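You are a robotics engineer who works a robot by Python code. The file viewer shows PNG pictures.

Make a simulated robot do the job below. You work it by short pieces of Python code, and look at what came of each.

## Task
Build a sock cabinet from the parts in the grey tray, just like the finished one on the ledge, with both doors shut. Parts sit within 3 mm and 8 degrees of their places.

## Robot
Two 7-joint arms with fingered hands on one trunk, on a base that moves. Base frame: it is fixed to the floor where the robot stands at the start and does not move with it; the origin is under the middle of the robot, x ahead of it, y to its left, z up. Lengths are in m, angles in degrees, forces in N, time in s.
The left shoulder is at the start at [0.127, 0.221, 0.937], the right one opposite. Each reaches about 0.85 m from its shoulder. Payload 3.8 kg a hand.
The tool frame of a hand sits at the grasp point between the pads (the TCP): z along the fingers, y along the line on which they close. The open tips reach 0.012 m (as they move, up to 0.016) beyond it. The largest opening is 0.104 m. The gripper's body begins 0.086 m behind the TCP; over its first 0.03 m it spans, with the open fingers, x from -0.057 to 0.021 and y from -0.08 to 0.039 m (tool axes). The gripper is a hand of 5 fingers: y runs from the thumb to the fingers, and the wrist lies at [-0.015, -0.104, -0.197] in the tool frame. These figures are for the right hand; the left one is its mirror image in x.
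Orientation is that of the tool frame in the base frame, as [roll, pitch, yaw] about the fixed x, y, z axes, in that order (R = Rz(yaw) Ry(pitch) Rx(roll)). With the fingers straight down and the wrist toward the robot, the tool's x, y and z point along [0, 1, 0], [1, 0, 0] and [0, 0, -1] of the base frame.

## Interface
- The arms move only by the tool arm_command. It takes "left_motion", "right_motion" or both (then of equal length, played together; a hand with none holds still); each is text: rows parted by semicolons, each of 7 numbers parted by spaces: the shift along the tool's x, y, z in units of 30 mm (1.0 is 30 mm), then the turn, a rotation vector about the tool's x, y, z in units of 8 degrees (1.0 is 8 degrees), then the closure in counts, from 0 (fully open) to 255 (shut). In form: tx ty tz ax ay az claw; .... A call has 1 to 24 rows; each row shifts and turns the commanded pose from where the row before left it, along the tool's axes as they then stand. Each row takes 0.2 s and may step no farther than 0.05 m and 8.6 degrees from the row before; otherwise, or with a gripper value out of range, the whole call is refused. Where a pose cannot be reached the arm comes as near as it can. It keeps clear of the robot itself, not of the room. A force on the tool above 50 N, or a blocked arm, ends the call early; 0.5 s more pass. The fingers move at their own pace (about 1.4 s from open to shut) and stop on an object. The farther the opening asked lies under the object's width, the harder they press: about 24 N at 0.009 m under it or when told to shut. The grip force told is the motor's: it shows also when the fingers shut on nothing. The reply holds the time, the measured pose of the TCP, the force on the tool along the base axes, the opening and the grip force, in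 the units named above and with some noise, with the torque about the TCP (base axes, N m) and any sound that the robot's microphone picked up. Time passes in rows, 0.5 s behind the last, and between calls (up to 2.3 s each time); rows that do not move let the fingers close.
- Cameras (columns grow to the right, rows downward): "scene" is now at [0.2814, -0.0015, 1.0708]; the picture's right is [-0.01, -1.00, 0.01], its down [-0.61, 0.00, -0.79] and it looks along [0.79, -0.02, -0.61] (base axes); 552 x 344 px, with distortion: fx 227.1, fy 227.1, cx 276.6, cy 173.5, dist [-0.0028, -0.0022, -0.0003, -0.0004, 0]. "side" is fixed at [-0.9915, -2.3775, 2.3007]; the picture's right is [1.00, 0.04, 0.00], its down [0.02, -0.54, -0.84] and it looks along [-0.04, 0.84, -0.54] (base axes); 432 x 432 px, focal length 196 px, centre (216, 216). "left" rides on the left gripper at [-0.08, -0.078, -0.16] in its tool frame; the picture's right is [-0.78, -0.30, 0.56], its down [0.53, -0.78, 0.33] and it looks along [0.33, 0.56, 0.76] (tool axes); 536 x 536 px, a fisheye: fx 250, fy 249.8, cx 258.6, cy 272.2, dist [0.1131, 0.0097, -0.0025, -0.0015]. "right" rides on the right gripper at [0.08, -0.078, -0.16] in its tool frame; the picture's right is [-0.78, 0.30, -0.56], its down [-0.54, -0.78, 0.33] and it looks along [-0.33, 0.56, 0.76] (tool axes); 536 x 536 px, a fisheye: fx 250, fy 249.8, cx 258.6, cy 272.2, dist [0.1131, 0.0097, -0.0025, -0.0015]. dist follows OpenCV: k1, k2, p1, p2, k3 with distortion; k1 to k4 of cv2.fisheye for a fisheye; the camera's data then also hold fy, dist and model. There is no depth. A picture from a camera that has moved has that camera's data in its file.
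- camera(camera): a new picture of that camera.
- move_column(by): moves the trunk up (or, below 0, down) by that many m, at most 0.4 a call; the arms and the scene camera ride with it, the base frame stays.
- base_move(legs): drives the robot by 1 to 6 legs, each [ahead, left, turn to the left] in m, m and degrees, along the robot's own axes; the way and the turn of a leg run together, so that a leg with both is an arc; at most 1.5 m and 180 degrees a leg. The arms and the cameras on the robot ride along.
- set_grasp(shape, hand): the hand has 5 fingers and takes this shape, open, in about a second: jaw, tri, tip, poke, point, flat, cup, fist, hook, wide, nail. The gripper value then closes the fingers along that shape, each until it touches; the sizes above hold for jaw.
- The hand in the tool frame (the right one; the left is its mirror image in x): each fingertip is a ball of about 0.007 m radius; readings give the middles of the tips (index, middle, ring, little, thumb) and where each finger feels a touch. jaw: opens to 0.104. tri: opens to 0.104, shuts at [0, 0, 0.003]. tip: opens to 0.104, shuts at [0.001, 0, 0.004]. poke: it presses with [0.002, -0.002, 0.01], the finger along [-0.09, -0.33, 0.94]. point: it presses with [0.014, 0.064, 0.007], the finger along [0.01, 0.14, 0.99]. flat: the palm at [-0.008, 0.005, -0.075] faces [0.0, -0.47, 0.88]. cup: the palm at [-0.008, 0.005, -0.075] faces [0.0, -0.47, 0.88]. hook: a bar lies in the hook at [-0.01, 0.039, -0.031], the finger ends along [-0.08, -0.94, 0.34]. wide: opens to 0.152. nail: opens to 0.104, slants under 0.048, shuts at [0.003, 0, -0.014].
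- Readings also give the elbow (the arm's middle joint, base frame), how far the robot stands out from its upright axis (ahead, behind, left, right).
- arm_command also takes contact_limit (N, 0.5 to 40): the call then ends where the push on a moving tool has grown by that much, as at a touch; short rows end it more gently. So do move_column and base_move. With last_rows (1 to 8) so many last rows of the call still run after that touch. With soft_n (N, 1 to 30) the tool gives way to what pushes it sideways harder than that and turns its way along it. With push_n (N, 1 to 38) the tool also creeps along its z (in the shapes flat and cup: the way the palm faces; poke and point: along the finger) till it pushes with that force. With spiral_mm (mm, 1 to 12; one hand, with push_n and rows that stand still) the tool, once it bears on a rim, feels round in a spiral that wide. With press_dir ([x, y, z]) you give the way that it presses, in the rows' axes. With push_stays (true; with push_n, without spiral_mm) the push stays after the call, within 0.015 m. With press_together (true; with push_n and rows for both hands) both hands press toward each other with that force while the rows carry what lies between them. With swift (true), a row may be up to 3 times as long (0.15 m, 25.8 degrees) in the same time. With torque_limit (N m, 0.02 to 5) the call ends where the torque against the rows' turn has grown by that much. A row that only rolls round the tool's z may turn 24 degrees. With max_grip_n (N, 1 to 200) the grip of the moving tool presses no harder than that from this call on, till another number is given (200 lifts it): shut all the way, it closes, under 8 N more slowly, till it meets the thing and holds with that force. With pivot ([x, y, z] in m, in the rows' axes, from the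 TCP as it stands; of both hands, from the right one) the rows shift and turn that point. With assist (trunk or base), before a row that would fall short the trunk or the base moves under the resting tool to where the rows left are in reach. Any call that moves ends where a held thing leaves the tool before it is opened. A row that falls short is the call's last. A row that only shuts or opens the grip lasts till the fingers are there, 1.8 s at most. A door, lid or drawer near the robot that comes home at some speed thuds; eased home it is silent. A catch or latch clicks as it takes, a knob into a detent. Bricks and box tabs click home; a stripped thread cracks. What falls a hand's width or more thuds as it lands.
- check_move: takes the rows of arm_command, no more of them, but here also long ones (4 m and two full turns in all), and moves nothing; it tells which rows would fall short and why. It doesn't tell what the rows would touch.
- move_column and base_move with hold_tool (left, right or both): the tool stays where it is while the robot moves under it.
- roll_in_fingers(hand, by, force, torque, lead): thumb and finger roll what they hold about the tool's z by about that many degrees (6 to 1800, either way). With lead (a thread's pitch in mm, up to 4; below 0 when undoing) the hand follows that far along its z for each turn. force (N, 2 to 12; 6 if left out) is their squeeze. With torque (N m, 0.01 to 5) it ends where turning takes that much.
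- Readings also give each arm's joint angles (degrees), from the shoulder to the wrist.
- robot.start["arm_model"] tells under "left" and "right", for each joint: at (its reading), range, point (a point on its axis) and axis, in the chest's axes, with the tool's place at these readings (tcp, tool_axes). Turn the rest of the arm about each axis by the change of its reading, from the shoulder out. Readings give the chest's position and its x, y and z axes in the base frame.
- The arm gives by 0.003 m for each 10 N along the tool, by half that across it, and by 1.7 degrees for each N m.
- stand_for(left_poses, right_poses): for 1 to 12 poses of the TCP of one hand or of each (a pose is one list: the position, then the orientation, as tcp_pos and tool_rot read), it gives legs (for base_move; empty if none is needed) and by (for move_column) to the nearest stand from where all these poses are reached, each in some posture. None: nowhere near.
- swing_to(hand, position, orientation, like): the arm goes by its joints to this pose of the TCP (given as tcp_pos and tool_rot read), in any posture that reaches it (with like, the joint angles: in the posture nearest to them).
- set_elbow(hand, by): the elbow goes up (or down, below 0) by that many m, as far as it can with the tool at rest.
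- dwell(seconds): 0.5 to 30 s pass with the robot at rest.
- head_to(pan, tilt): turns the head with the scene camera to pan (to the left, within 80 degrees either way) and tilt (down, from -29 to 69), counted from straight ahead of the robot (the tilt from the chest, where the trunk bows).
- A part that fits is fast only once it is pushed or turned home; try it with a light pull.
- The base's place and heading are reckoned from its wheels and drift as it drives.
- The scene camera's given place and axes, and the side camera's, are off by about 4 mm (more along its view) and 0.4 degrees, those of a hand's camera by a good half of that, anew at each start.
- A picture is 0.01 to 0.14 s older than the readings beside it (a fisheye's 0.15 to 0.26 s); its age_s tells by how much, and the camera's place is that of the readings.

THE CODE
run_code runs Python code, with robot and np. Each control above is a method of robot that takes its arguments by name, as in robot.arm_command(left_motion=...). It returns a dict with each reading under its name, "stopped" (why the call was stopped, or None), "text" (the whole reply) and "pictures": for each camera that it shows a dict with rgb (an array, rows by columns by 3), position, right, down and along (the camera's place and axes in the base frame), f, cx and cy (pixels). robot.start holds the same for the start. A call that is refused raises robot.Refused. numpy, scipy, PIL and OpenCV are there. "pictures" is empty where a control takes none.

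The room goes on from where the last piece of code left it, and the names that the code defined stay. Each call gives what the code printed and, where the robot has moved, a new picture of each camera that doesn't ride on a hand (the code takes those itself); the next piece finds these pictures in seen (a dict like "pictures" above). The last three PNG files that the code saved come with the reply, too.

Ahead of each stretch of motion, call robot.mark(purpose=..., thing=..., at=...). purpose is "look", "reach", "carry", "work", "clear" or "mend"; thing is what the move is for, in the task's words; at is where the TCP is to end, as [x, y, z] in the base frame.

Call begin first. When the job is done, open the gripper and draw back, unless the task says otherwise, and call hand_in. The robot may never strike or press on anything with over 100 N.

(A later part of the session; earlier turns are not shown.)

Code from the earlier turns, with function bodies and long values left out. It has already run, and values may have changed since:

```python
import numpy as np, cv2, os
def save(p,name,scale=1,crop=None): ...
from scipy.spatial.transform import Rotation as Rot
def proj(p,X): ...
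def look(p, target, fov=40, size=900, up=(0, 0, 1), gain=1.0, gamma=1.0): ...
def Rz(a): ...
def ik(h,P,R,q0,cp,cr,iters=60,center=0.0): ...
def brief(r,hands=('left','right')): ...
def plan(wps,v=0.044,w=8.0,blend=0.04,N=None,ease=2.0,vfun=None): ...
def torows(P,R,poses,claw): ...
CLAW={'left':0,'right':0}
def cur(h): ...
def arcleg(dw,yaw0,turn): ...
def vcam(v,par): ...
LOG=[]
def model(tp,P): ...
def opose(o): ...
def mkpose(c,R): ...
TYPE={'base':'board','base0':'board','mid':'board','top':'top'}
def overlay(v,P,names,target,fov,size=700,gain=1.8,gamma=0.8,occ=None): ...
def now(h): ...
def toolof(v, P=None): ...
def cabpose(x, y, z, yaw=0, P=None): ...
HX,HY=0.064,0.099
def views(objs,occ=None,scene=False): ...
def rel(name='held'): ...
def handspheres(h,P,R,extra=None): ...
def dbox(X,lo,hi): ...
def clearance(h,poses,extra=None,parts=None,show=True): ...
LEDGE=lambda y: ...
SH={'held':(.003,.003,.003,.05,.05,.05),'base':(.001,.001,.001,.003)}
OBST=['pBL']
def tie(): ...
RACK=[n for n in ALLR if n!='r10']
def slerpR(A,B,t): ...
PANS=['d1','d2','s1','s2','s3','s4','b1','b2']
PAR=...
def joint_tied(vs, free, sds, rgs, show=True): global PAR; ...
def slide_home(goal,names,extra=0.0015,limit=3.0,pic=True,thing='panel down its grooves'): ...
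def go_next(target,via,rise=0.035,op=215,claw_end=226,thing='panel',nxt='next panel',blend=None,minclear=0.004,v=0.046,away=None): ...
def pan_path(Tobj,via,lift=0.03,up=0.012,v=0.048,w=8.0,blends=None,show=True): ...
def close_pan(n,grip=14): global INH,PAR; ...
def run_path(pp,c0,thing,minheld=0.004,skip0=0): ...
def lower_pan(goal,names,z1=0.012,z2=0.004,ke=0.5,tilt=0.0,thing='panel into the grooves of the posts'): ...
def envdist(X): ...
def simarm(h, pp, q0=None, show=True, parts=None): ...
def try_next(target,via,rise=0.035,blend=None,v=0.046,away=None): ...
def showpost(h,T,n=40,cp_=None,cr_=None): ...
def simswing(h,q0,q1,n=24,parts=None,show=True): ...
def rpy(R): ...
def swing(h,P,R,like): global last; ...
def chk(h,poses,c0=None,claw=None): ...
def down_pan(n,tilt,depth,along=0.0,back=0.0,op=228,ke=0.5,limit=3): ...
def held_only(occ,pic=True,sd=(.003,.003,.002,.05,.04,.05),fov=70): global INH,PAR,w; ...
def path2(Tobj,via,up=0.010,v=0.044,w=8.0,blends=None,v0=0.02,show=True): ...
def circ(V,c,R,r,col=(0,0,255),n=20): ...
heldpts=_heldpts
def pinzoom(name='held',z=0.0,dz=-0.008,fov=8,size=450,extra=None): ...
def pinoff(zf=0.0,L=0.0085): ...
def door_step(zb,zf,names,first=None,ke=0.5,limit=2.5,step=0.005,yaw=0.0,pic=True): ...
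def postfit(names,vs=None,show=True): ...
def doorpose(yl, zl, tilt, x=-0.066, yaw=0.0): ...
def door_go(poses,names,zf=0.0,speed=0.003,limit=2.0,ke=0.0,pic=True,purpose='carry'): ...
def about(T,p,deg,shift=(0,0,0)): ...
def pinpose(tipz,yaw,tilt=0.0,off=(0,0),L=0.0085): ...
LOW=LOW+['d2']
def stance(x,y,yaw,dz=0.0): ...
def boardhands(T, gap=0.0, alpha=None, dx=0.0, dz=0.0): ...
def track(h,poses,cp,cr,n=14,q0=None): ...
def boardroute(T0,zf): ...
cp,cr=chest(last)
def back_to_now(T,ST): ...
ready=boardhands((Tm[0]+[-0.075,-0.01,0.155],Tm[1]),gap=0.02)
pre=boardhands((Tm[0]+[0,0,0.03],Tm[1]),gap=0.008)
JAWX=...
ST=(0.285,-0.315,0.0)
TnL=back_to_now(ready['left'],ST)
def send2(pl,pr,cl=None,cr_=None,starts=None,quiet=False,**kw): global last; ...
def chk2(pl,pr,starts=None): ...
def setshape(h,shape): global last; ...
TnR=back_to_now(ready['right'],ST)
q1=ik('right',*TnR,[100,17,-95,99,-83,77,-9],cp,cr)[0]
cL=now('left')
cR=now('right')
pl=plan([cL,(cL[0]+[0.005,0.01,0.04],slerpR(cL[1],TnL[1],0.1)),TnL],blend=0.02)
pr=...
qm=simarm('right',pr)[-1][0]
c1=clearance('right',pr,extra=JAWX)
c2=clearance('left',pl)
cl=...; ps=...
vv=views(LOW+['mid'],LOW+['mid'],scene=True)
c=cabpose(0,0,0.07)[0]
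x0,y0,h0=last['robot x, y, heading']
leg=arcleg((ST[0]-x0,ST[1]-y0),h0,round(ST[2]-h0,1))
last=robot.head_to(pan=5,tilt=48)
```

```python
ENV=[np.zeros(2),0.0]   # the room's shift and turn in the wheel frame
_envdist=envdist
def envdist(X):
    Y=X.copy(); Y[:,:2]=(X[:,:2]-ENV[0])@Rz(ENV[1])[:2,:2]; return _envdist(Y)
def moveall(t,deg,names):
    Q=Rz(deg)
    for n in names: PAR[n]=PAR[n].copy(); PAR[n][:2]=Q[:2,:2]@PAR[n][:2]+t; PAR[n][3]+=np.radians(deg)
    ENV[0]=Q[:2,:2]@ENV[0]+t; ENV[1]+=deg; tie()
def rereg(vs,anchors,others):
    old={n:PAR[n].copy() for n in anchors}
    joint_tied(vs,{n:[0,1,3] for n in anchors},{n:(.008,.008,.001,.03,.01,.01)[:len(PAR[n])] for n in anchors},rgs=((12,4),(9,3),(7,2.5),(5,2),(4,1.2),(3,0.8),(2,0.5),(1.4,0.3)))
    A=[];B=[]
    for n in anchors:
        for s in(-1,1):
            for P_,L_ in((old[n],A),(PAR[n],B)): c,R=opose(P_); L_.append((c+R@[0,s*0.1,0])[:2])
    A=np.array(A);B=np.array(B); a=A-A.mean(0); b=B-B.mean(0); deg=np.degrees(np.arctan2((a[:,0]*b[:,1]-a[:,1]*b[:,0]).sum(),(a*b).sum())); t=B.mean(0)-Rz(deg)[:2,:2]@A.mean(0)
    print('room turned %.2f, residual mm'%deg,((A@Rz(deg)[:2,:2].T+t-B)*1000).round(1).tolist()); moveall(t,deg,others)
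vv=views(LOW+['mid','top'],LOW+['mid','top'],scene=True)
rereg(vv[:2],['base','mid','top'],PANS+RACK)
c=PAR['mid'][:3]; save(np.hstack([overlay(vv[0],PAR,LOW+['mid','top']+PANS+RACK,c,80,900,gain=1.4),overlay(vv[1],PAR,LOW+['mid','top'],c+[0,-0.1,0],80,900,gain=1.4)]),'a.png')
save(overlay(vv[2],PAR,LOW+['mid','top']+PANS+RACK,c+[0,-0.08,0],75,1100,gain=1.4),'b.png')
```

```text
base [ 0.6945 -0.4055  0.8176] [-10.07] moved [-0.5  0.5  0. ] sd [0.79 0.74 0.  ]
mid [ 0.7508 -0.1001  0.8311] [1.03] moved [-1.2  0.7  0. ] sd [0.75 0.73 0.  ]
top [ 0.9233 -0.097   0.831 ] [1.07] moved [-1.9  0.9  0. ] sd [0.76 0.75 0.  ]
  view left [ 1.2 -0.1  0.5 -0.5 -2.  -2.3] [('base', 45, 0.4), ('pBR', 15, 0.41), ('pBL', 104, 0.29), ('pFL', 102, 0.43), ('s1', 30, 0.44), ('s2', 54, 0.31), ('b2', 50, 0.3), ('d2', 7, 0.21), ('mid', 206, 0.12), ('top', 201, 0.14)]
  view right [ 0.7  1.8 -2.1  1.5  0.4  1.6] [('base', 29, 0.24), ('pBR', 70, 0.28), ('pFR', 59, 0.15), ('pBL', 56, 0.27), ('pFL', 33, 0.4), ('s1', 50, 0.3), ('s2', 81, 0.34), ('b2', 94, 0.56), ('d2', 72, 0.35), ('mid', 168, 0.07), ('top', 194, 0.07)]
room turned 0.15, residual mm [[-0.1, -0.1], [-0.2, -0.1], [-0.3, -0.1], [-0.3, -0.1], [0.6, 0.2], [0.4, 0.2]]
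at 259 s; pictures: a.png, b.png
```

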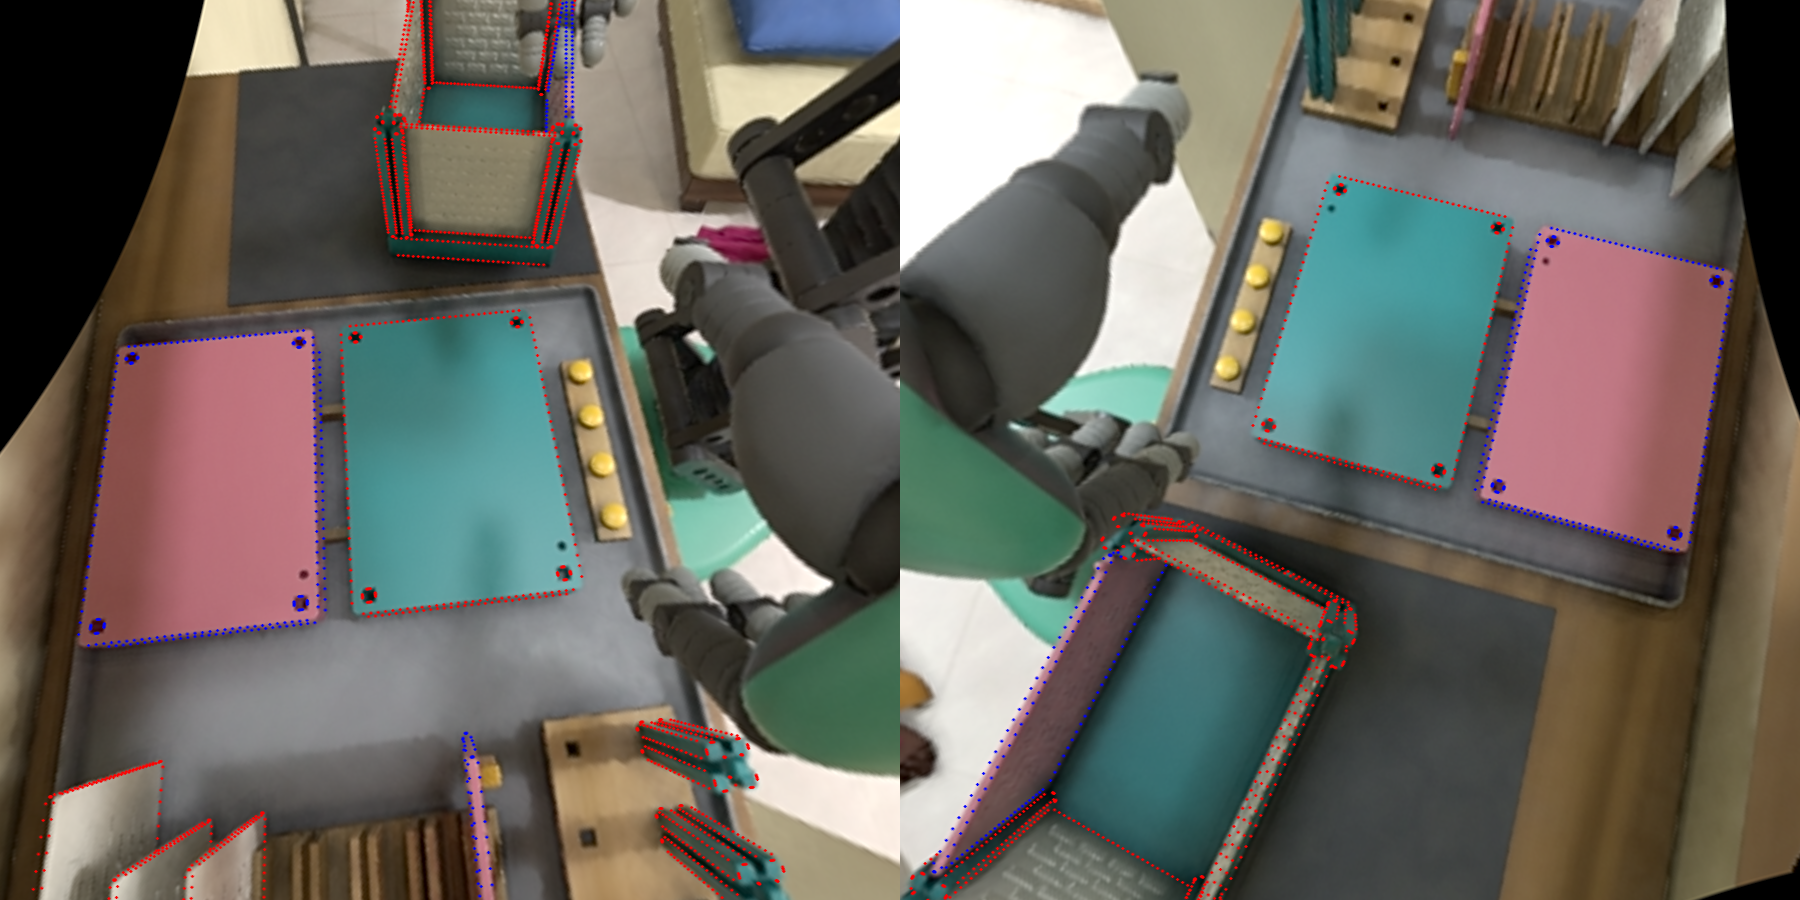

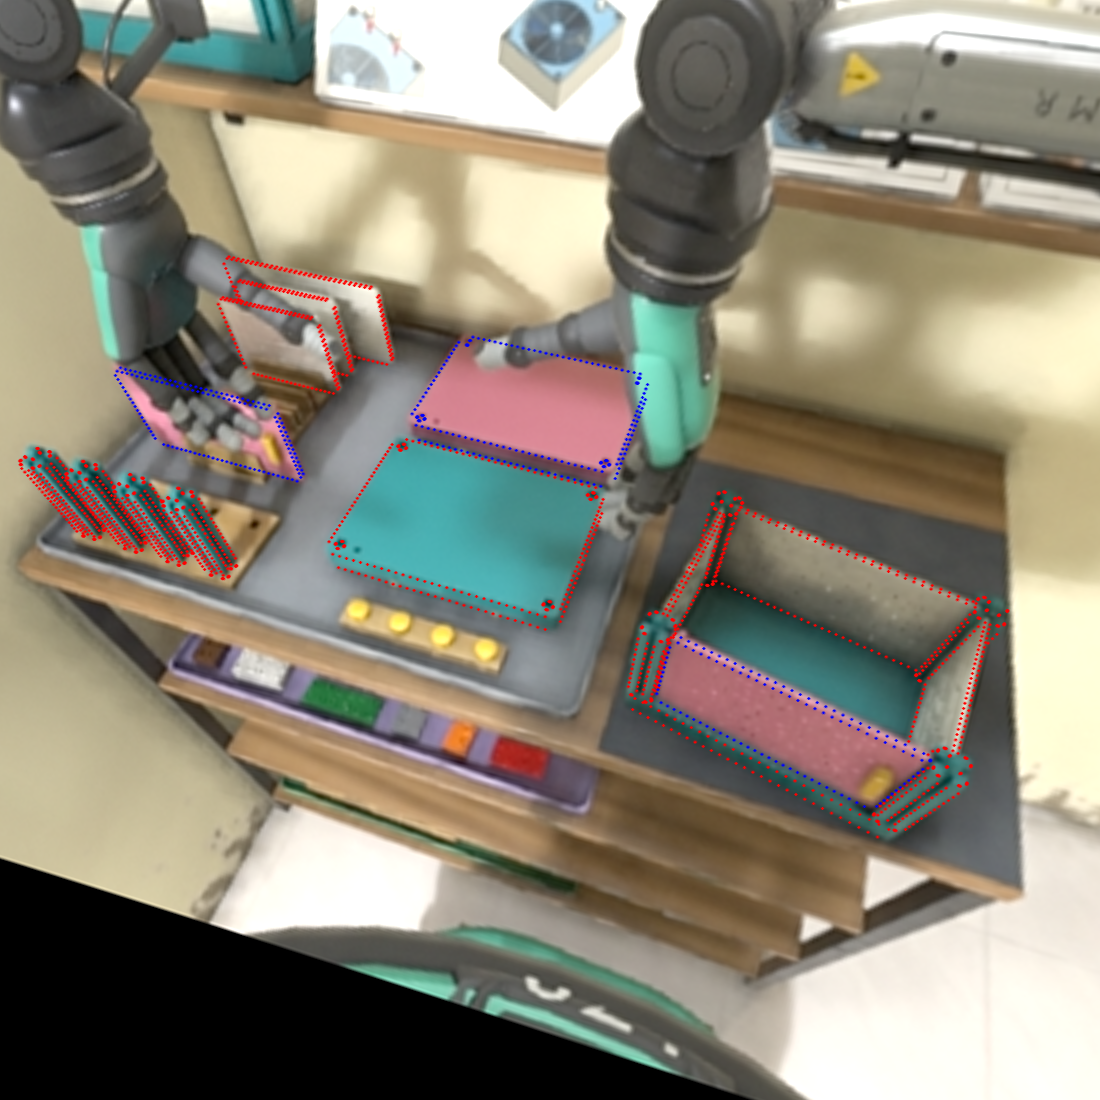

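```python
brief(last); print(CLAW)
Tm=opose(PAR['mid']); cL,cR=now('left'),now('right'); starts=(cL,cR)
w1=boardhands((Tm[0]+[-0.05,-0.004,0.05],Tm[1]),gap=0.008); w2=boardhands((Tm[0]+[0,0,0.016],Tm[1]),gap=0.007); w3=boardhands(Tm,gap=0.006)
def both(wl,wr,blend,**kw):
    a=plan(wl,blend=blend,**{k:(x[0] if k=='vfun' else x) for k,x in kw.items()}); b=plan(wr,blend=blend,**{k:(x[1] if k=='vfun' else x) for k,x in kw.items()}); N=max(len(a),len(b))
    return [plan(w_,blend=blend,N=N,**{k:(x[i] if k=='vfun' else x) for k,x in kw.items()}) for i,w_ in enumerate((wl,wr))]
vf=[(lambda p,e=w3[h][0]:0.01+0.35*np.linalg.norm(p-e)) for h in('left','right')]
pl,pr=both([cL,w1['left'],w2['left'],w3['left']],[cR,w1['right'],w2['right'],w3['right']],[0.025,0.01],v=0.035,vfun=vf)
print(len(pl),chk2(pl,pr,starts))
def clear2(pl,pr,parts):
    out=[]
    for h,pp in(('left',pl),('right',pr)):
        worst={}; boxes=[(n,*opose(PAR[n]),model(TYPE[n],PAR)[0]) for n in parts]
        for i,(P,R) in enumerate(pp):
            X,r=handspheres(h,P,R,JAWX); d=envdist(X)
            for n,c,Ro,B in boxes: d[n]=np.min([dbox((X-c)@Ro,b[:3]-b[3:],b[:3]+b[3:]) for b in B],0)
            for k,g in d.items():
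                g=g-r; j=g.argmin()
                if k not in worst or g[j]<worst[k][0]: worst[k]=(g[j],i,j)
        ws=sorted(worst.items(),key=lambda t:t[1][0]); print(h,'clear mm:',', '.join('%s %.0f (row %d, s%d)'%(k,v[0]*1000,v[1],v[2]) for k,v in ws[:4])); out.append(ws[0][1][0])
    return min(out)
clear2(pl,pr,OBST+RACK+PANS+['top']); o_=simarm('left',pl); o_=simarm('right',pr)
rt=boardroute(Tm,0); print(chk2([w1['left']]+[boardhands(T)['left'] for T in rt],[w1['right']]+[boardhands(T)['right'] for T in rt],starts))
```

```text
t=255.4 stopped=None
L pos [0.6837, -0.012, 1.0307] rot [-134.9, 0.1, -179.2] F [0.3, 0.5, 1.3] T [-0.01, 0.02, 0.01] w 0.0973 gf 0.1 q [44.5, 81.6, -36.9, 114.9, 93.0, -92.6, 121.4] elbow [0.3731, 0.1913, 1.2064]
R pos [0.6877, -0.2082, 1.0525] rot [-134.9, 0.0, 0.9] F [-0.7, -0.3, 0.4] T [0.0, -0.02, 0.0] w 0.1036 gf 0.1 q [101.5, 16.9, -93.4, 99.4, -81.2, 79.8, -8.9] elbow [0.5979, -0.5956, 1.2775]
stops so far: 2
{'left': 0, 'right': 0}
9 every row is in reach
left clear mm: ledge 14 (row 3, s11), table 18 (row 8, s13), d1 19 (row 6, s7), r00 30 (row 3, s17)
right clear mm: pFL 13 (row 3, s17), ledge 17 (row 4, s11), table 18 (row 8, s13), s2 21 (row 3, s17)
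arm: max err 0.0000, least margin 23, end q [ 42.  61. -47.  91.  75. -83. 112.] elbow [0.431 0.147 1.121]
  links clear mm: wall 50 (row 0), ledge 51 (row 6), model 69 (row 6)
arm: max err 0.0000, least margin 27, end q [  84.    4. -104.   70.  -90.   66.  -25.] elbow [ 0.603 -0.529  1.182]
  links clear mm: ledge 57 (row 6), poster 100 (row 3), pBL 126 (row 8)
every row is in reach
at 262 s; pictures: scene, side
```

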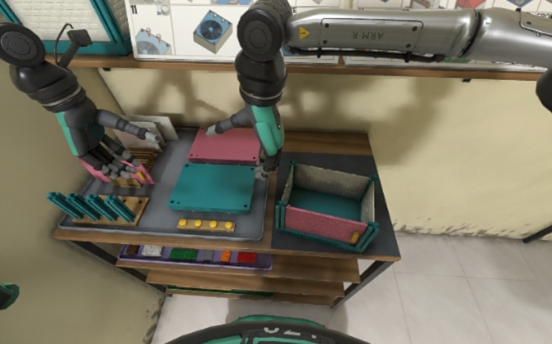

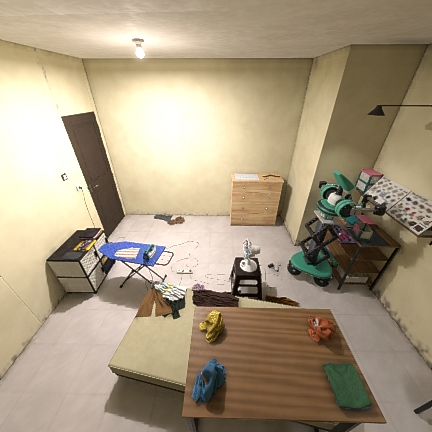

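```python
w1=boardhands((Tm[0]+[-0.055,0.003,0.052],Tm[1]),gap=0.002); w2=boardhands((Tm[0]+[-0.003,0,0.022],Tm[1]),gap=0.007)
pl,pr=both([cL,w1['left'],w2['left'],w3['left']],[cR,w1['right'],w2['right'],w3['right']],[0.02,0.01],v=0.03,vfun=vf)
if clear2(pl,pr,OBST+RACK+PANS+['top'])>0.014 and chk2(pl,pr,starts).startswith('every'):
    clear2(pl,pr,['mid'])
    robot.mark(purpose='reach',thing='middle board',at=w3['left'][0].tolist())
    r=send2(pl+[pl[-1]]*2,pr+[pr[-1]]*2,0,0,starts=starts,max_grip_n=200)
    print(last['left_fingertips'],last['right_fingertips'])
    vv=views(['mid','top'],['mid','top']+LOW,scene=True)
    joint_tied(vv,{'mid':[0,1,3]},{'mid':(.002,.002,.001,.02)},rgs=((5,2),(4,1.2),(3,0.8),(2,0.5),(1.4,0.3),(1.2,0.3)))
    c,Ro=opose(PAR['mid']); ims=[]
    for w,h,s in zip(vv,('left','right'),(1,-1)):
        P,R=toolof(w); tips=(np.array(last[h+'_fingertips'])@R.T+P-c)@Ro; print(h,(tips*1000).round(1).tolist())
        ims.append(overlay(w,PAR,['mid','top'],c+Ro@[0,s*0.08,0],70,900,gain=1.4))
    save(np.hstack(ims),'a.png')
```

```text
left clear mm: ledge 14 (row 5, s11), table 18 (row 9, s13), d1 19 (row 6, s7), r00 29 (row 4, s17)
right clear mm: ledge 17 (row 5, s11), table 18 (row 9, s13), pFL 24 (row 4, s17), s2 33 (row 4, s17)
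left clear mm: mid 3 (row 9, s13), ledge 14 (row 5, s11), table 18 (row 9, s13), model 31 (row 5, s11)
right clear mm: mid 3 (row 9, s13), ledge 17 (row 5, s11), table 18 (row 9, s13), poster 48 (row 2, s11)
t=266.8 stopped=None
L pos [0.762, -0.0162, 0.8739] rot [-134.9, 0.1, -179.2] F [-0.7, 0.5, 0.0] T [0.01, 0.02, -0.02] w 0.0973 gf 0.1 q [41.3, 60.0, -46.3, 90.6, 74.1, -83.2, 112.0] elbow [0.4304, 0.1444, 1.1183]
R pos [0.7638, -0.1838, 0.8727] rot [-134.9, 0.0, 0.9] F [-0.6, -0.5, -0.1] T [-0.04, 0.02, 0.01] w 0.1036 gf 0.1 q [83.6, 3.8, -103.3, 69.5, -91.0, 66.3, -24.6] elbow [0.6009, -0.5303, 1.1794]
left_mean force: [0.42, 0.48, -0.06]
right_mean force: [0.31, 0.23, 0.29]
left joints allow a turn about the tool's z of: [70.0, -80.0]
right joints allow a turn about the tool's z of: [60.0, -80.0]
stops so far: 2
   left err mm [ 1.7 -0.3 -0.8] deg [-0.1  -0.1  -0.23]
   right err mm [ 0.5  0.1 -2. ] deg [ 0.1   0.   -0.13]
[[-0.0054, 0.0569, 0.0033], [0.0113, 0.0594, 0.0042], [0.028, 0.0593, 0.0003], [0.0421, 0.0576, -0.0188], [0.0003, -0.0597, 0.0009]] [[0.0059, 0.0583, 0.0028], [-0.011, 0.0587, 0.0037], [-0.028, 0.0584, 0.0], [-0.0434, 0.0566, -0.019], [-0.0006, -0.0592, 0.0021]]
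mid [ 0.7507 -0.1001  0.8311] [1.07] moved [-0.1 -0.1  0. ] sd [0.09 0.11 0.  ]
  view left [-0.5  0.2  1.  -0.3 -2.8 -2.2] [('mid', 137, 0.09), ('top', 171, 0.13)]
  view right [0.1 0.9 0.1 0.7 0.3 0.4] [('mid', 146, 0.11), ('top', 168, 0.09)]
  view scene [ 0.2  0.9 -0.6 -0.8  0.  -0.6] [('mid', 154, 0.15), ('top', 62, 0.08)]
left [[17.1, 121.8, -0.4], [0.4, 123.0, -2.8], [-16.3, 125.8, 0.0], [-30.3, 138.1, 14.8], [11.2, 41.1, 83.7]]
right [[16.7, -122.6, -1.5], [-0.2, -122.1, -2.4], [-17.2, -124.5, 0.4], [-32.6, -136.6, 15.1], [10.5, -40.0, 82.2]]
at 268 s; pictures: scene, side, a.png
```

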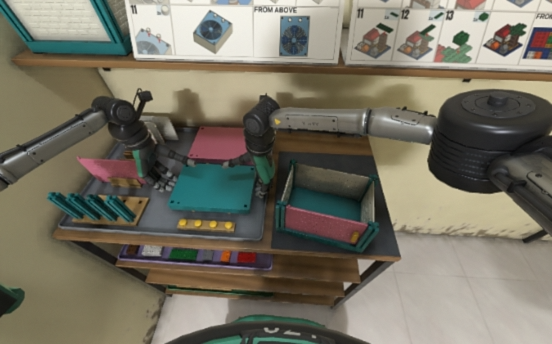

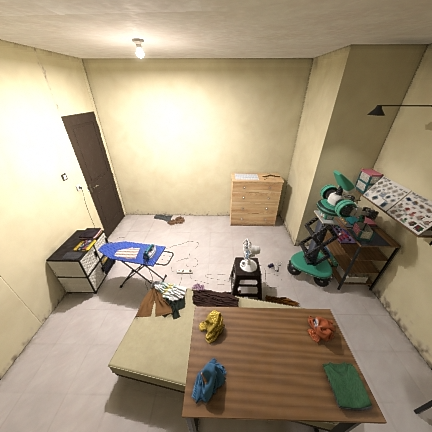

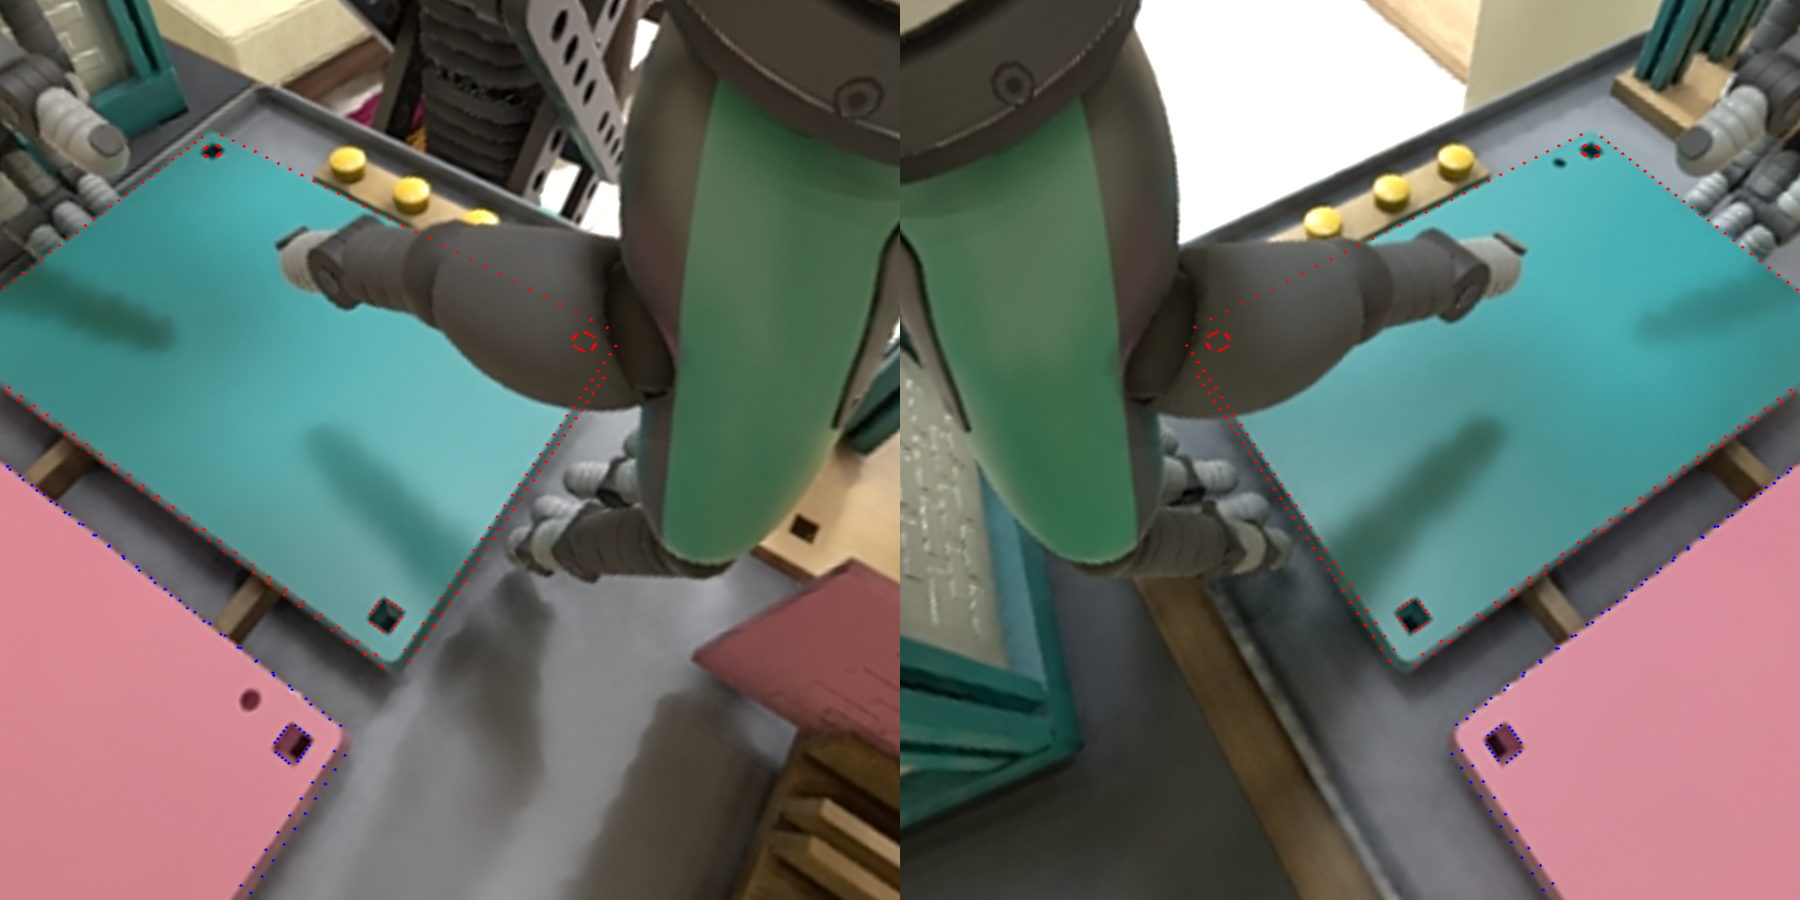

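```python
cL,cR=now('left'),now('right'); c,Ro=opose(PAR['mid'])
def inward(T,h,d,deg,dz=0.0):
    s=1 if h=='left' else -1; tip=T[0]+T[1]@np.array([0.011*s,0.0587,0.003]); return about(T,tip,deg,Ro@np.array([0,-s*d,dz]))
pl=[inward(cL,'left',0.0055*k/3,5*k/3,0.001*k/3) for k in(1,2,3)]; pr=[inward(cR,'right',0.005*k/3,-3.5*k/3,0.001*k/3) for k in(1,2,3)]
robot.mark(purpose='reach',thing='middle board',at=pl[-1][0].tolist())
r=send2(pl+[pl[-1]]*6,pr+[pr[-1]]*6,0,0,starts=(cL,cR),push_n=14,press_together=True)
print([l for l in last['text'].split('\n') if 'finger' in l or 'touch' in l]); print(now('left')[0]-cL[0],now('right')[0]-cR[0])
```

```text
t=273.3 stopped=None
L pos [0.7646, -0.0281, 0.8753] rot [-136.6, 0.2, -174.2] F [-0.1, 16.9, -1.2] T [0.67, 0.05, -0.24] w 0.0956 gf 0.1 q [41.5, 59.1, -46.6, 93.1, 71.4, -84.2, 120.1] elbow [0.434, 0.1439, 1.1174]
R pos [0.7696, -0.1731, 0.8723] rot [-137.2, 0.0, -2.3] F [1.2, -16.0, -0.3] T [-0.66, -0.06, 0.21] w 0.0992 gf 0.0 q [83.7, -0.3, -103.5, 65.2, -91.1, 68.3, -21.2] elbow [0.6026, -0.5092, 1.1813]
left_mean force: [-0.64, 13.98, 0.34]
left_touch: [[-0.0061, 0.0561, 0.0067], [0.0115, 0.0583, 0.0053], [0.028, 0.057, 0.003], -, -]
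right_mean force: [0.33, -13.96, 0.98]
right_touch: [[0.0062, 0.0566, 0.0053], [-0.0108, 0.0578, 0.0059], [-0.0277, 0.0556, 0.0033], -, -]
left joints allow a turn about the tool's z of: [70.0, -90.0]
right joints allow a turn about the tool's z of: [50.0, -80.0]
stops so far: 2
   left err mm [ 0.8 -7.8 -0.5] deg [ 1.6  -0.02 -0.22]
   right err mm [ 3.8  6.5 -3.5] deg [-2.17  0.1   0.11]
['left_fingertips: [[-0.006, 0.0587, 0.0023], [0.0105, 0.0612, 0.0033], [0.0277, 0.06, 0.0003], [0.0421, 0.0576, -0.0188], [0.0003, -0.0597, 0.0009]]', 'left_touch: [[-0.0061, 0.0561, 0.0067], [0.0115, 0.0583, 0.0053], [0.028, 0.057, 0.003], -, -]', 'right_fingertips: [[0.0068, 0.0588, 0.0032], [-0.0111, 0.0615, 0.0037], [-0.0272, 0.0601, 0.0001], [-0.0434, 0.0566, -0.019], [-0.0006, -0.0592, 0.0021]]', 'right_touch: [[0.0062, 0.0566, 0.0053], [-0.0108, 0.0578, 0.0059], [-0.0277, 0.0556, 0.0033], -, -]']
[ 0.0034 -0.0196  0.0006] [0.002  0.0201 0.0002]
at 274 s; pictures: scene, side
```

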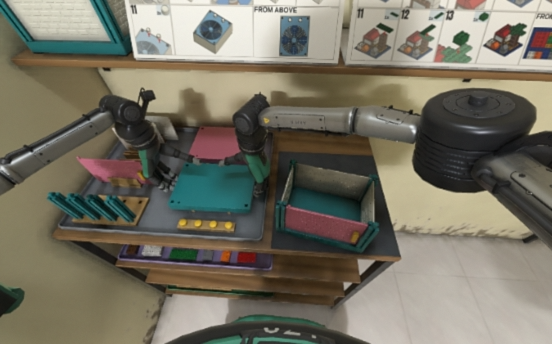

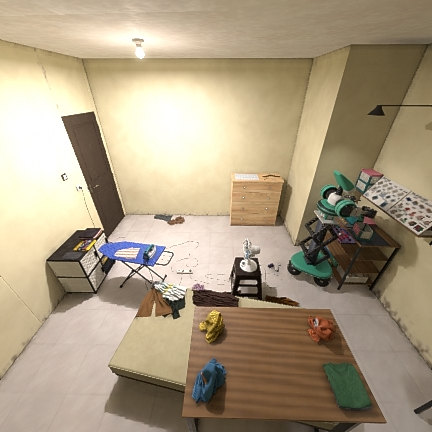

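```python
TYPE['held']='board'; PAR['held']=np.r_[PAR['mid'][:4],0,0]
def rigid(Tfrom,Tto,T):
    Q=Tto[1]@Tfrom[1].T; return (Tto[0]+Q@(T[0]-Tfrom[0]),Q@T[1])
def board_rows(objposes,starts):
    T0=opose(PAR['held']); return [rigid(T0,T,starts[0]) for T in objposes],[rigid(T0,T,starts[1]) for T in objposes]
def board_look(names,wide=False,zf=None,pic=True,sd=(.003,.003,.003,.03,.03,.03),fov=64):
    global vv
    vv=views(['held']+names,list(dict.fromkeys(['held']+names+OBST)),scene=True); fr={'held':range(6)}; sds={'held':sd}
    if 'base' in names: fr['base']=[0,1,2,3]; sds['base']=SH['base']
    joint_tied(vv,fr,sds,rgs=((9,3),(7,2.5),(5,2),(4,1.2),(3,0.8),(2,0.5),(1.4,0.3),(1.2,0.3)) if wide else ((4,1.2),(3,0.8),(2,0.5),(1.4,0.3),(1.2,0.3)),show=True)
    c,Ro=opose(PAR['held'])
    for w,h in zip(vv,('left','right')):
        P,R=toolof(w); tips=(np.array(last[h+'_fingertips'])[:3]@R.T+P-c)@Ro; print(' ',h,'tips on the board',(tips*1000).round(1).tolist())
    out=None
    if zf is not None:
        cr_,Rr=rel(); out=np.array([cr_+Rr@np.array([sx*HX,sy*HY,-PAR['half'][2]])-[sx*HX,sy*HY,zf+0.1] for sx,sy in((-1,1),(-1,-1),(1,1),(1,-1))])
        print('holes off their tenons mm (FL,FR,BL,BR):',(out*1000).round(1).tolist(),'rot',np.degrees(Rot.from_matrix(Rr).as_rotvec()).round(2))
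    if pic: save(np.hstack([overlay(w,PAR,['held']+names,c+Ro@[0.01,s*0.05,-0.02],fov,900,gain=1.4,occ=w['occ']) for w,s in zip(vv,(1,-1))]),'a.png')
    return out
def board_move(objposes,thing,purpose='carry',squeeze=16,still=2,limit=None,parts=None,minclear=0.004):
    starts=(now('left'),now('right')); pl,pr=board_rows(objposes,starts); t=chk2(pl,pr,starts)
    ml,mr=board_rows(objposes,(cur('left'),cur('right')))
    if not t.startswith('every') or clear2(ml,mr,OBST+RACK+PANS if parts is None else parts)<minclear: print('NOT MOVED',t); return None
    robot.mark(purpose=purpose,thing=thing,at=ml[-1][0].tolist()); kw={}
    if squeeze: kw=dict(push_n=squeeze,press_together=True)
    if limit: kw['contact_limit']=limit
    m0=[cur(h)[0] for h in('left','right')]
    r=send2(pl+[pl[-1]]*still,pr+[pr[-1]]*still,0,0,starts=starts,quiet=True,**kw); brief(last)
    d=np.mean([cur(h)[0]-e[-1][0] for h,e in(('left',ml),('right',mr))],0); print('  hands off their aim by',(d*1000).round(1))
    PAR['held']=mkpose(objposes[-1][0]+d,objposes[-1][1]); return r
T0=opose(PAR['held']); r=board_move(plan([T0,(T0[0]+[-0.002,0,0.02],T0[1])],v=0.007),'middle board off its rails')
if r: board_look(['top'],wide=True)
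```

```text
left clear mm: table 22 (row 0, s13), ledge 25 (row 4, s11), d1 32 (row 3, s7), model 37 (row 4, s11)
right clear mm: table 19 (row 0, s13), ledge 28 (row 4, s11), s2 51 (row 4, s17), pBL 51 (row 4, s7)
t=276.4 stopped=None
L pos [0.7623, -0.0245, 0.8961] rot [-136.7, 0.1, -174.3] F [-0.1, 18.3, -0.5] T [0.74, -0.01, -0.14] w 0.0956 gf 0.0 q [42.3, 60.5, -45.4, 95.0, 72.6, -86.4, 121.0] elbow [0.4285, 0.1474, 1.123]
R pos [0.765, -0.1743, 0.8923] rot [-137.2, 0.0, -2.5] F [0.7, -17.4, -0.5] T [-0.74, -0.03, 0.17] w 0.1019 gf 0.1 q [85.8, 1.2, -102.6, 68.3, -90.5, 70.0, -19.7] elbow [0.6022, -0.5158, 1.1908]
left_mean force: [-0.72, 17.38, -0.99]
left_touch: [[-0.0054, 0.0532, 0.0058], [0.0104, 0.055, 0.007], [0.0279, 0.0553, 0.0046], -, -]
right_mean force: [0.28, -17.55, -1.03]
right_touch: [[0.0043, 0.0529, 0.0064], [-0.0114, 0.0557, 0.0069], [-0.0281, 0.0543, 0.0038], -, -]
left joints allow a turn about the tool's z of: [70.0, -90.0]
right joints allow a turn about the tool's z of: [70.0, -80.0]
stops so far: 2
  hands off their aim by [-1.4  1.2  0.4]
held [ 0.7499 -0.1004  0.8528] [ 1.35  0.63 -1.98] moved [ 2.7 -1.4  1.4] sd [0.1  0.13 0.21]
  view left [ 0.5 -0.2  0.9 -1.1 -1.6 -4.3] [('held', 126, 0.16), ('top', 168, 0.09)]
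  view right [-0.2 -0.  -0.3  2.7 -0.3  1.3] [('held', 132, 0.11), ('top', 167, 0.12)]
  view scene [ 0.3  1.1 -0.9 -0.7 -0.2 -0.2] [('held', 125, 0.17), ('top', 37, 0.11)]
  left tips on the board [[16.9, 113.9, -0.6], [-0.7, 114.0, -1.8], [-16.2, 114.5, 1.5]]
  right tips on the board [[18.1, -113.9, -0.6], [0.2, -114.2, -1.8], [-16.9, -115.4, 0.2]]
at 278 s; pictures: scene, side, a.png
```

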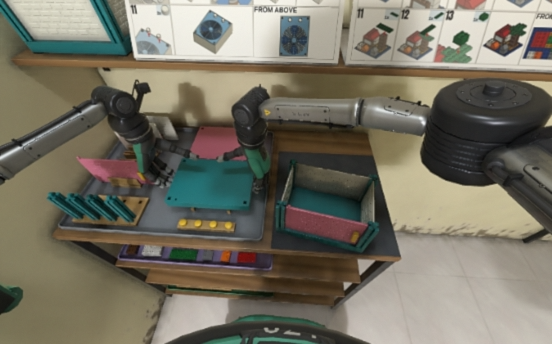

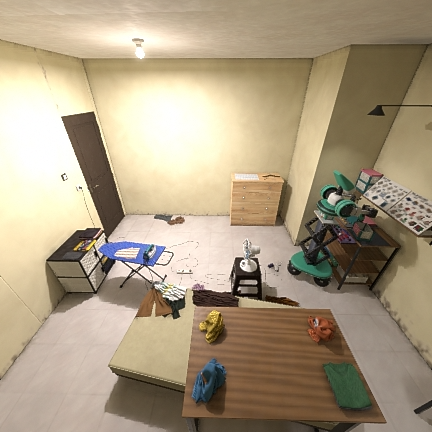

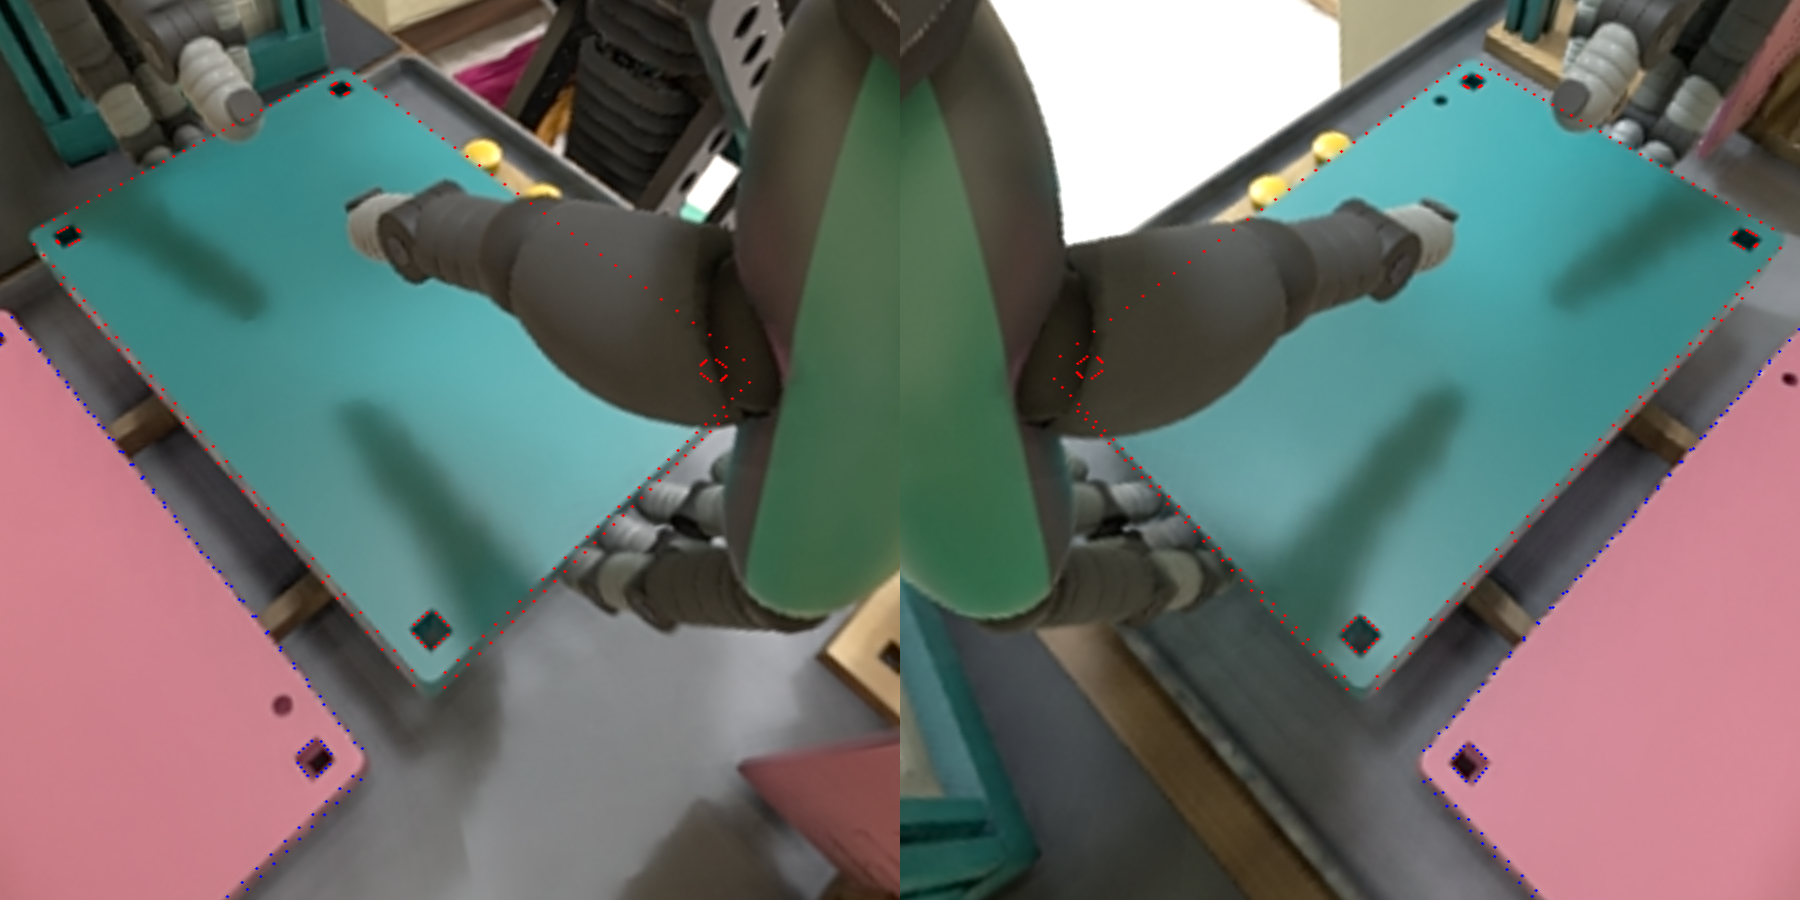

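```python
HZ=PAR['half'][2]; T0=opose(PAR['held']); Th=cabpose(0,0,0.1+HZ+0.0165)
wps=[T0,(np.array([0.70,-0.098,0.885]),slerpR(T0[1],Rz(1),0.6)),(np.array([0.693,-0.105,0.972]),Rz(0)),(Th[0]+[0,0.02,0.016],Th[1]),Th]
op=plan(wps,blend=[0.025,0.03,0.012],v=0.032,w=4,vfun=lambda p:min(0.009+0.4*np.linalg.norm(p-Th[0]),0.012+0.4*np.linalg.norm(p-T0[0])))
print(len(op))
def boardclear(op,parts):
    Xh=heldpts('board'); Xh=np.vstack([Xh,[[x,y,-HZ] for x in np.linspace(-.075,.075,11) for y in np.linspace(-.11,.11,15)]]); worst={}
    for i,(c_,R_) in enumerate(op):
        X=Xh@R_.T+c_; d=envdist(X)
        for n in parts:
            c,Ro=opose(PAR[n]); d[n]=np.min([dbox((X-c)@Ro,b[:3]-b[3:],b[:3]+b[3:]) for b in model(TYPE[n],PAR)[0]],0)
        for k,g in d.items():
            if k not in worst or g.min()<worst[k][0]: worst[k]=(g.min(),i)
    ws=sorted(worst.items(),key=lambda t:t[1][0]); print('board clear mm:',', '.join('%s %.0f (row %d)'%(k,v[0]*1000,v[1]) for k,v in ws[:5])); return ws[0][1][0]
if boardclear(op,OBST+RACK+PANS+['top'])>0.005 and len(op)<=22:
    r=board_move(op,'middle board onto the lower posts',minclear=0.01)
    if r: o=board_look(LOW,wide=True,zf=0.0)
```

```text
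18
board clear mm: pBL 8 (row 17), pBR 8 (row 17), pFL 8 (row 17), pFR 8 (row 17), b2 17 (row 17)
left clear mm: ledge 10 (row 3, s11), poster 19 (row 4, s11), s2 22 (row 17, s13), model 26 (row 4, s11)
right clear mm: ledge 15 (row 2, s11), s1 21 (row 17, s13), poster 25 (row 4, s11), pFL 30 (row 7, s14)
NOT MOVED every row is in reach
at 281 s; pictures: scene, side
```

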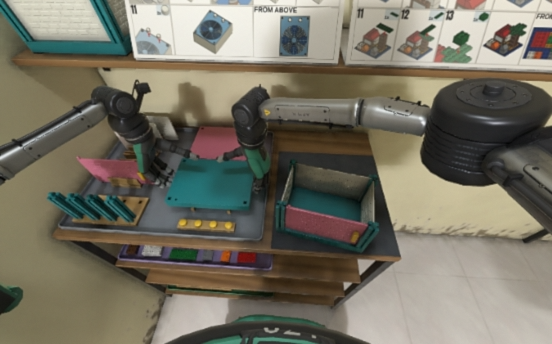

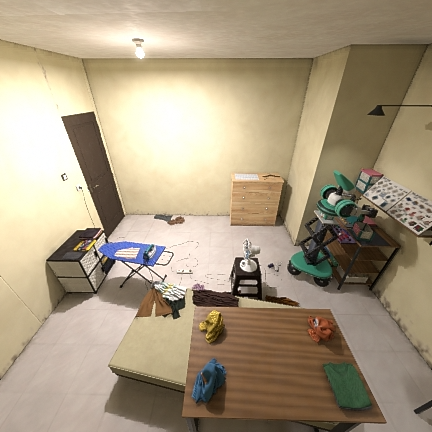

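```python
wps=[T0,(np.array([0.688,-0.098,0.868]),slerpR(T0[1],Rz(1),0.6)),(np.array([0.682,-0.105,0.972]),Rz(0)),(Th[0]+[0,0.02,0.016],Th[1]),Th]
op=plan(wps,blend=[0.022,0.03,0.012],v=0.033,w=4,vfun=lambda p:min(0.009+0.4*np.linalg.norm(p-Th[0]),0.012+0.4*np.linalg.norm(p-T0[0])))
print(len(op))
if boardclear(op,OBST+RACK+PANS+['top'])>0.005 and len(op)<=22:
    r=board_move(op,'middle board onto the lower posts',minclear=0.014)
    if r: o=board_look(LOW,wide=True,zf=0.0)
```

```text
18
board clear mm: pBL 8 (row 17), pBR 8 (row 17), pFL 8 (row 17), pFR 8 (row 17), b2 17 (row 17)
left clear mm: ledge 14 (row 17, s11), poster 22 (row 17, s11), s2 22 (row 17, s13), d1 28 (row 0, s7)
right clear mm: s1 21 (row 17, s13), ledge 25 (row 1, s11), pFL 27 (row 8, s14), s2 32 (row 8, s13)
NOT MOVED every row is in reach
at 283 s; pictures: scene, side
```

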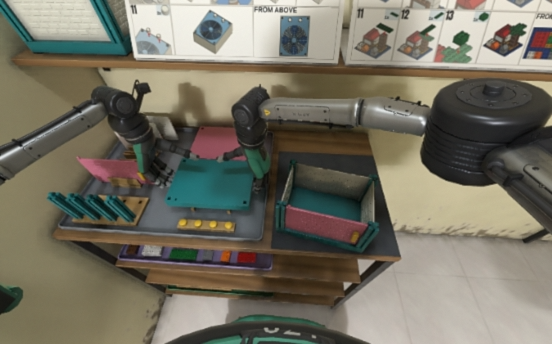

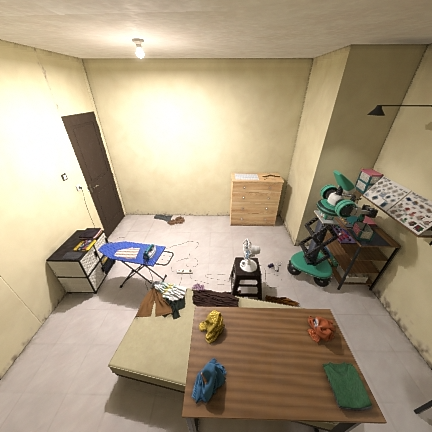

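```python
Ts=cabpose(0,0,0.1+HZ); ml,mr=board_rows([Th,Ts],(cur('left'),cur('right'))); clear2(ml,mr,OBST)
X,rr=handspheres('left',*ml[1]); print('camera sphere at seat',X[11],'ledge x',LEDGE(X[11,1]))
def sph(V,c,r,col=(255,0,0)):
    u=proj(V,np.array([c]))[0]; d=np.linalg.norm(c-V['position']); cv2.circle(V['rgb'],tuple(u.round().astype(int)),int(V['f']*r/d),col,1,cv2.LINE_AA)
ims=[]
for w,h in((vv[1],'left'),(vv[0],'right'),(vv[2],'left')):
    X,rr=handspheres(h,*cur(h)); V=look(vcam(w,PAR),X[11],30 if w is not vv[2] else 14,600,gain=1.6,gamma=0.8); sph(V,X[11],rr[11]); ims.append(V['rgb'])
save(np.hstack(ims),'a.png')
```

```text
left clear mm: ledge 3 (row 1, s11), s2 10 (row 1, s13), poster 13 (row 1, s11), pBL 28 (row 1, s13)
right clear mm: s1 9 (row 1, s13), pFR 28 (row 1, s14), pBR 28 (row 1, s13), b2 41 (row 1, s13)
camera sphere at seat [ 0.8194 -0.2865  1.1609] ledge x 0.8438155856039409
at 283 s; pictures: a.png
```

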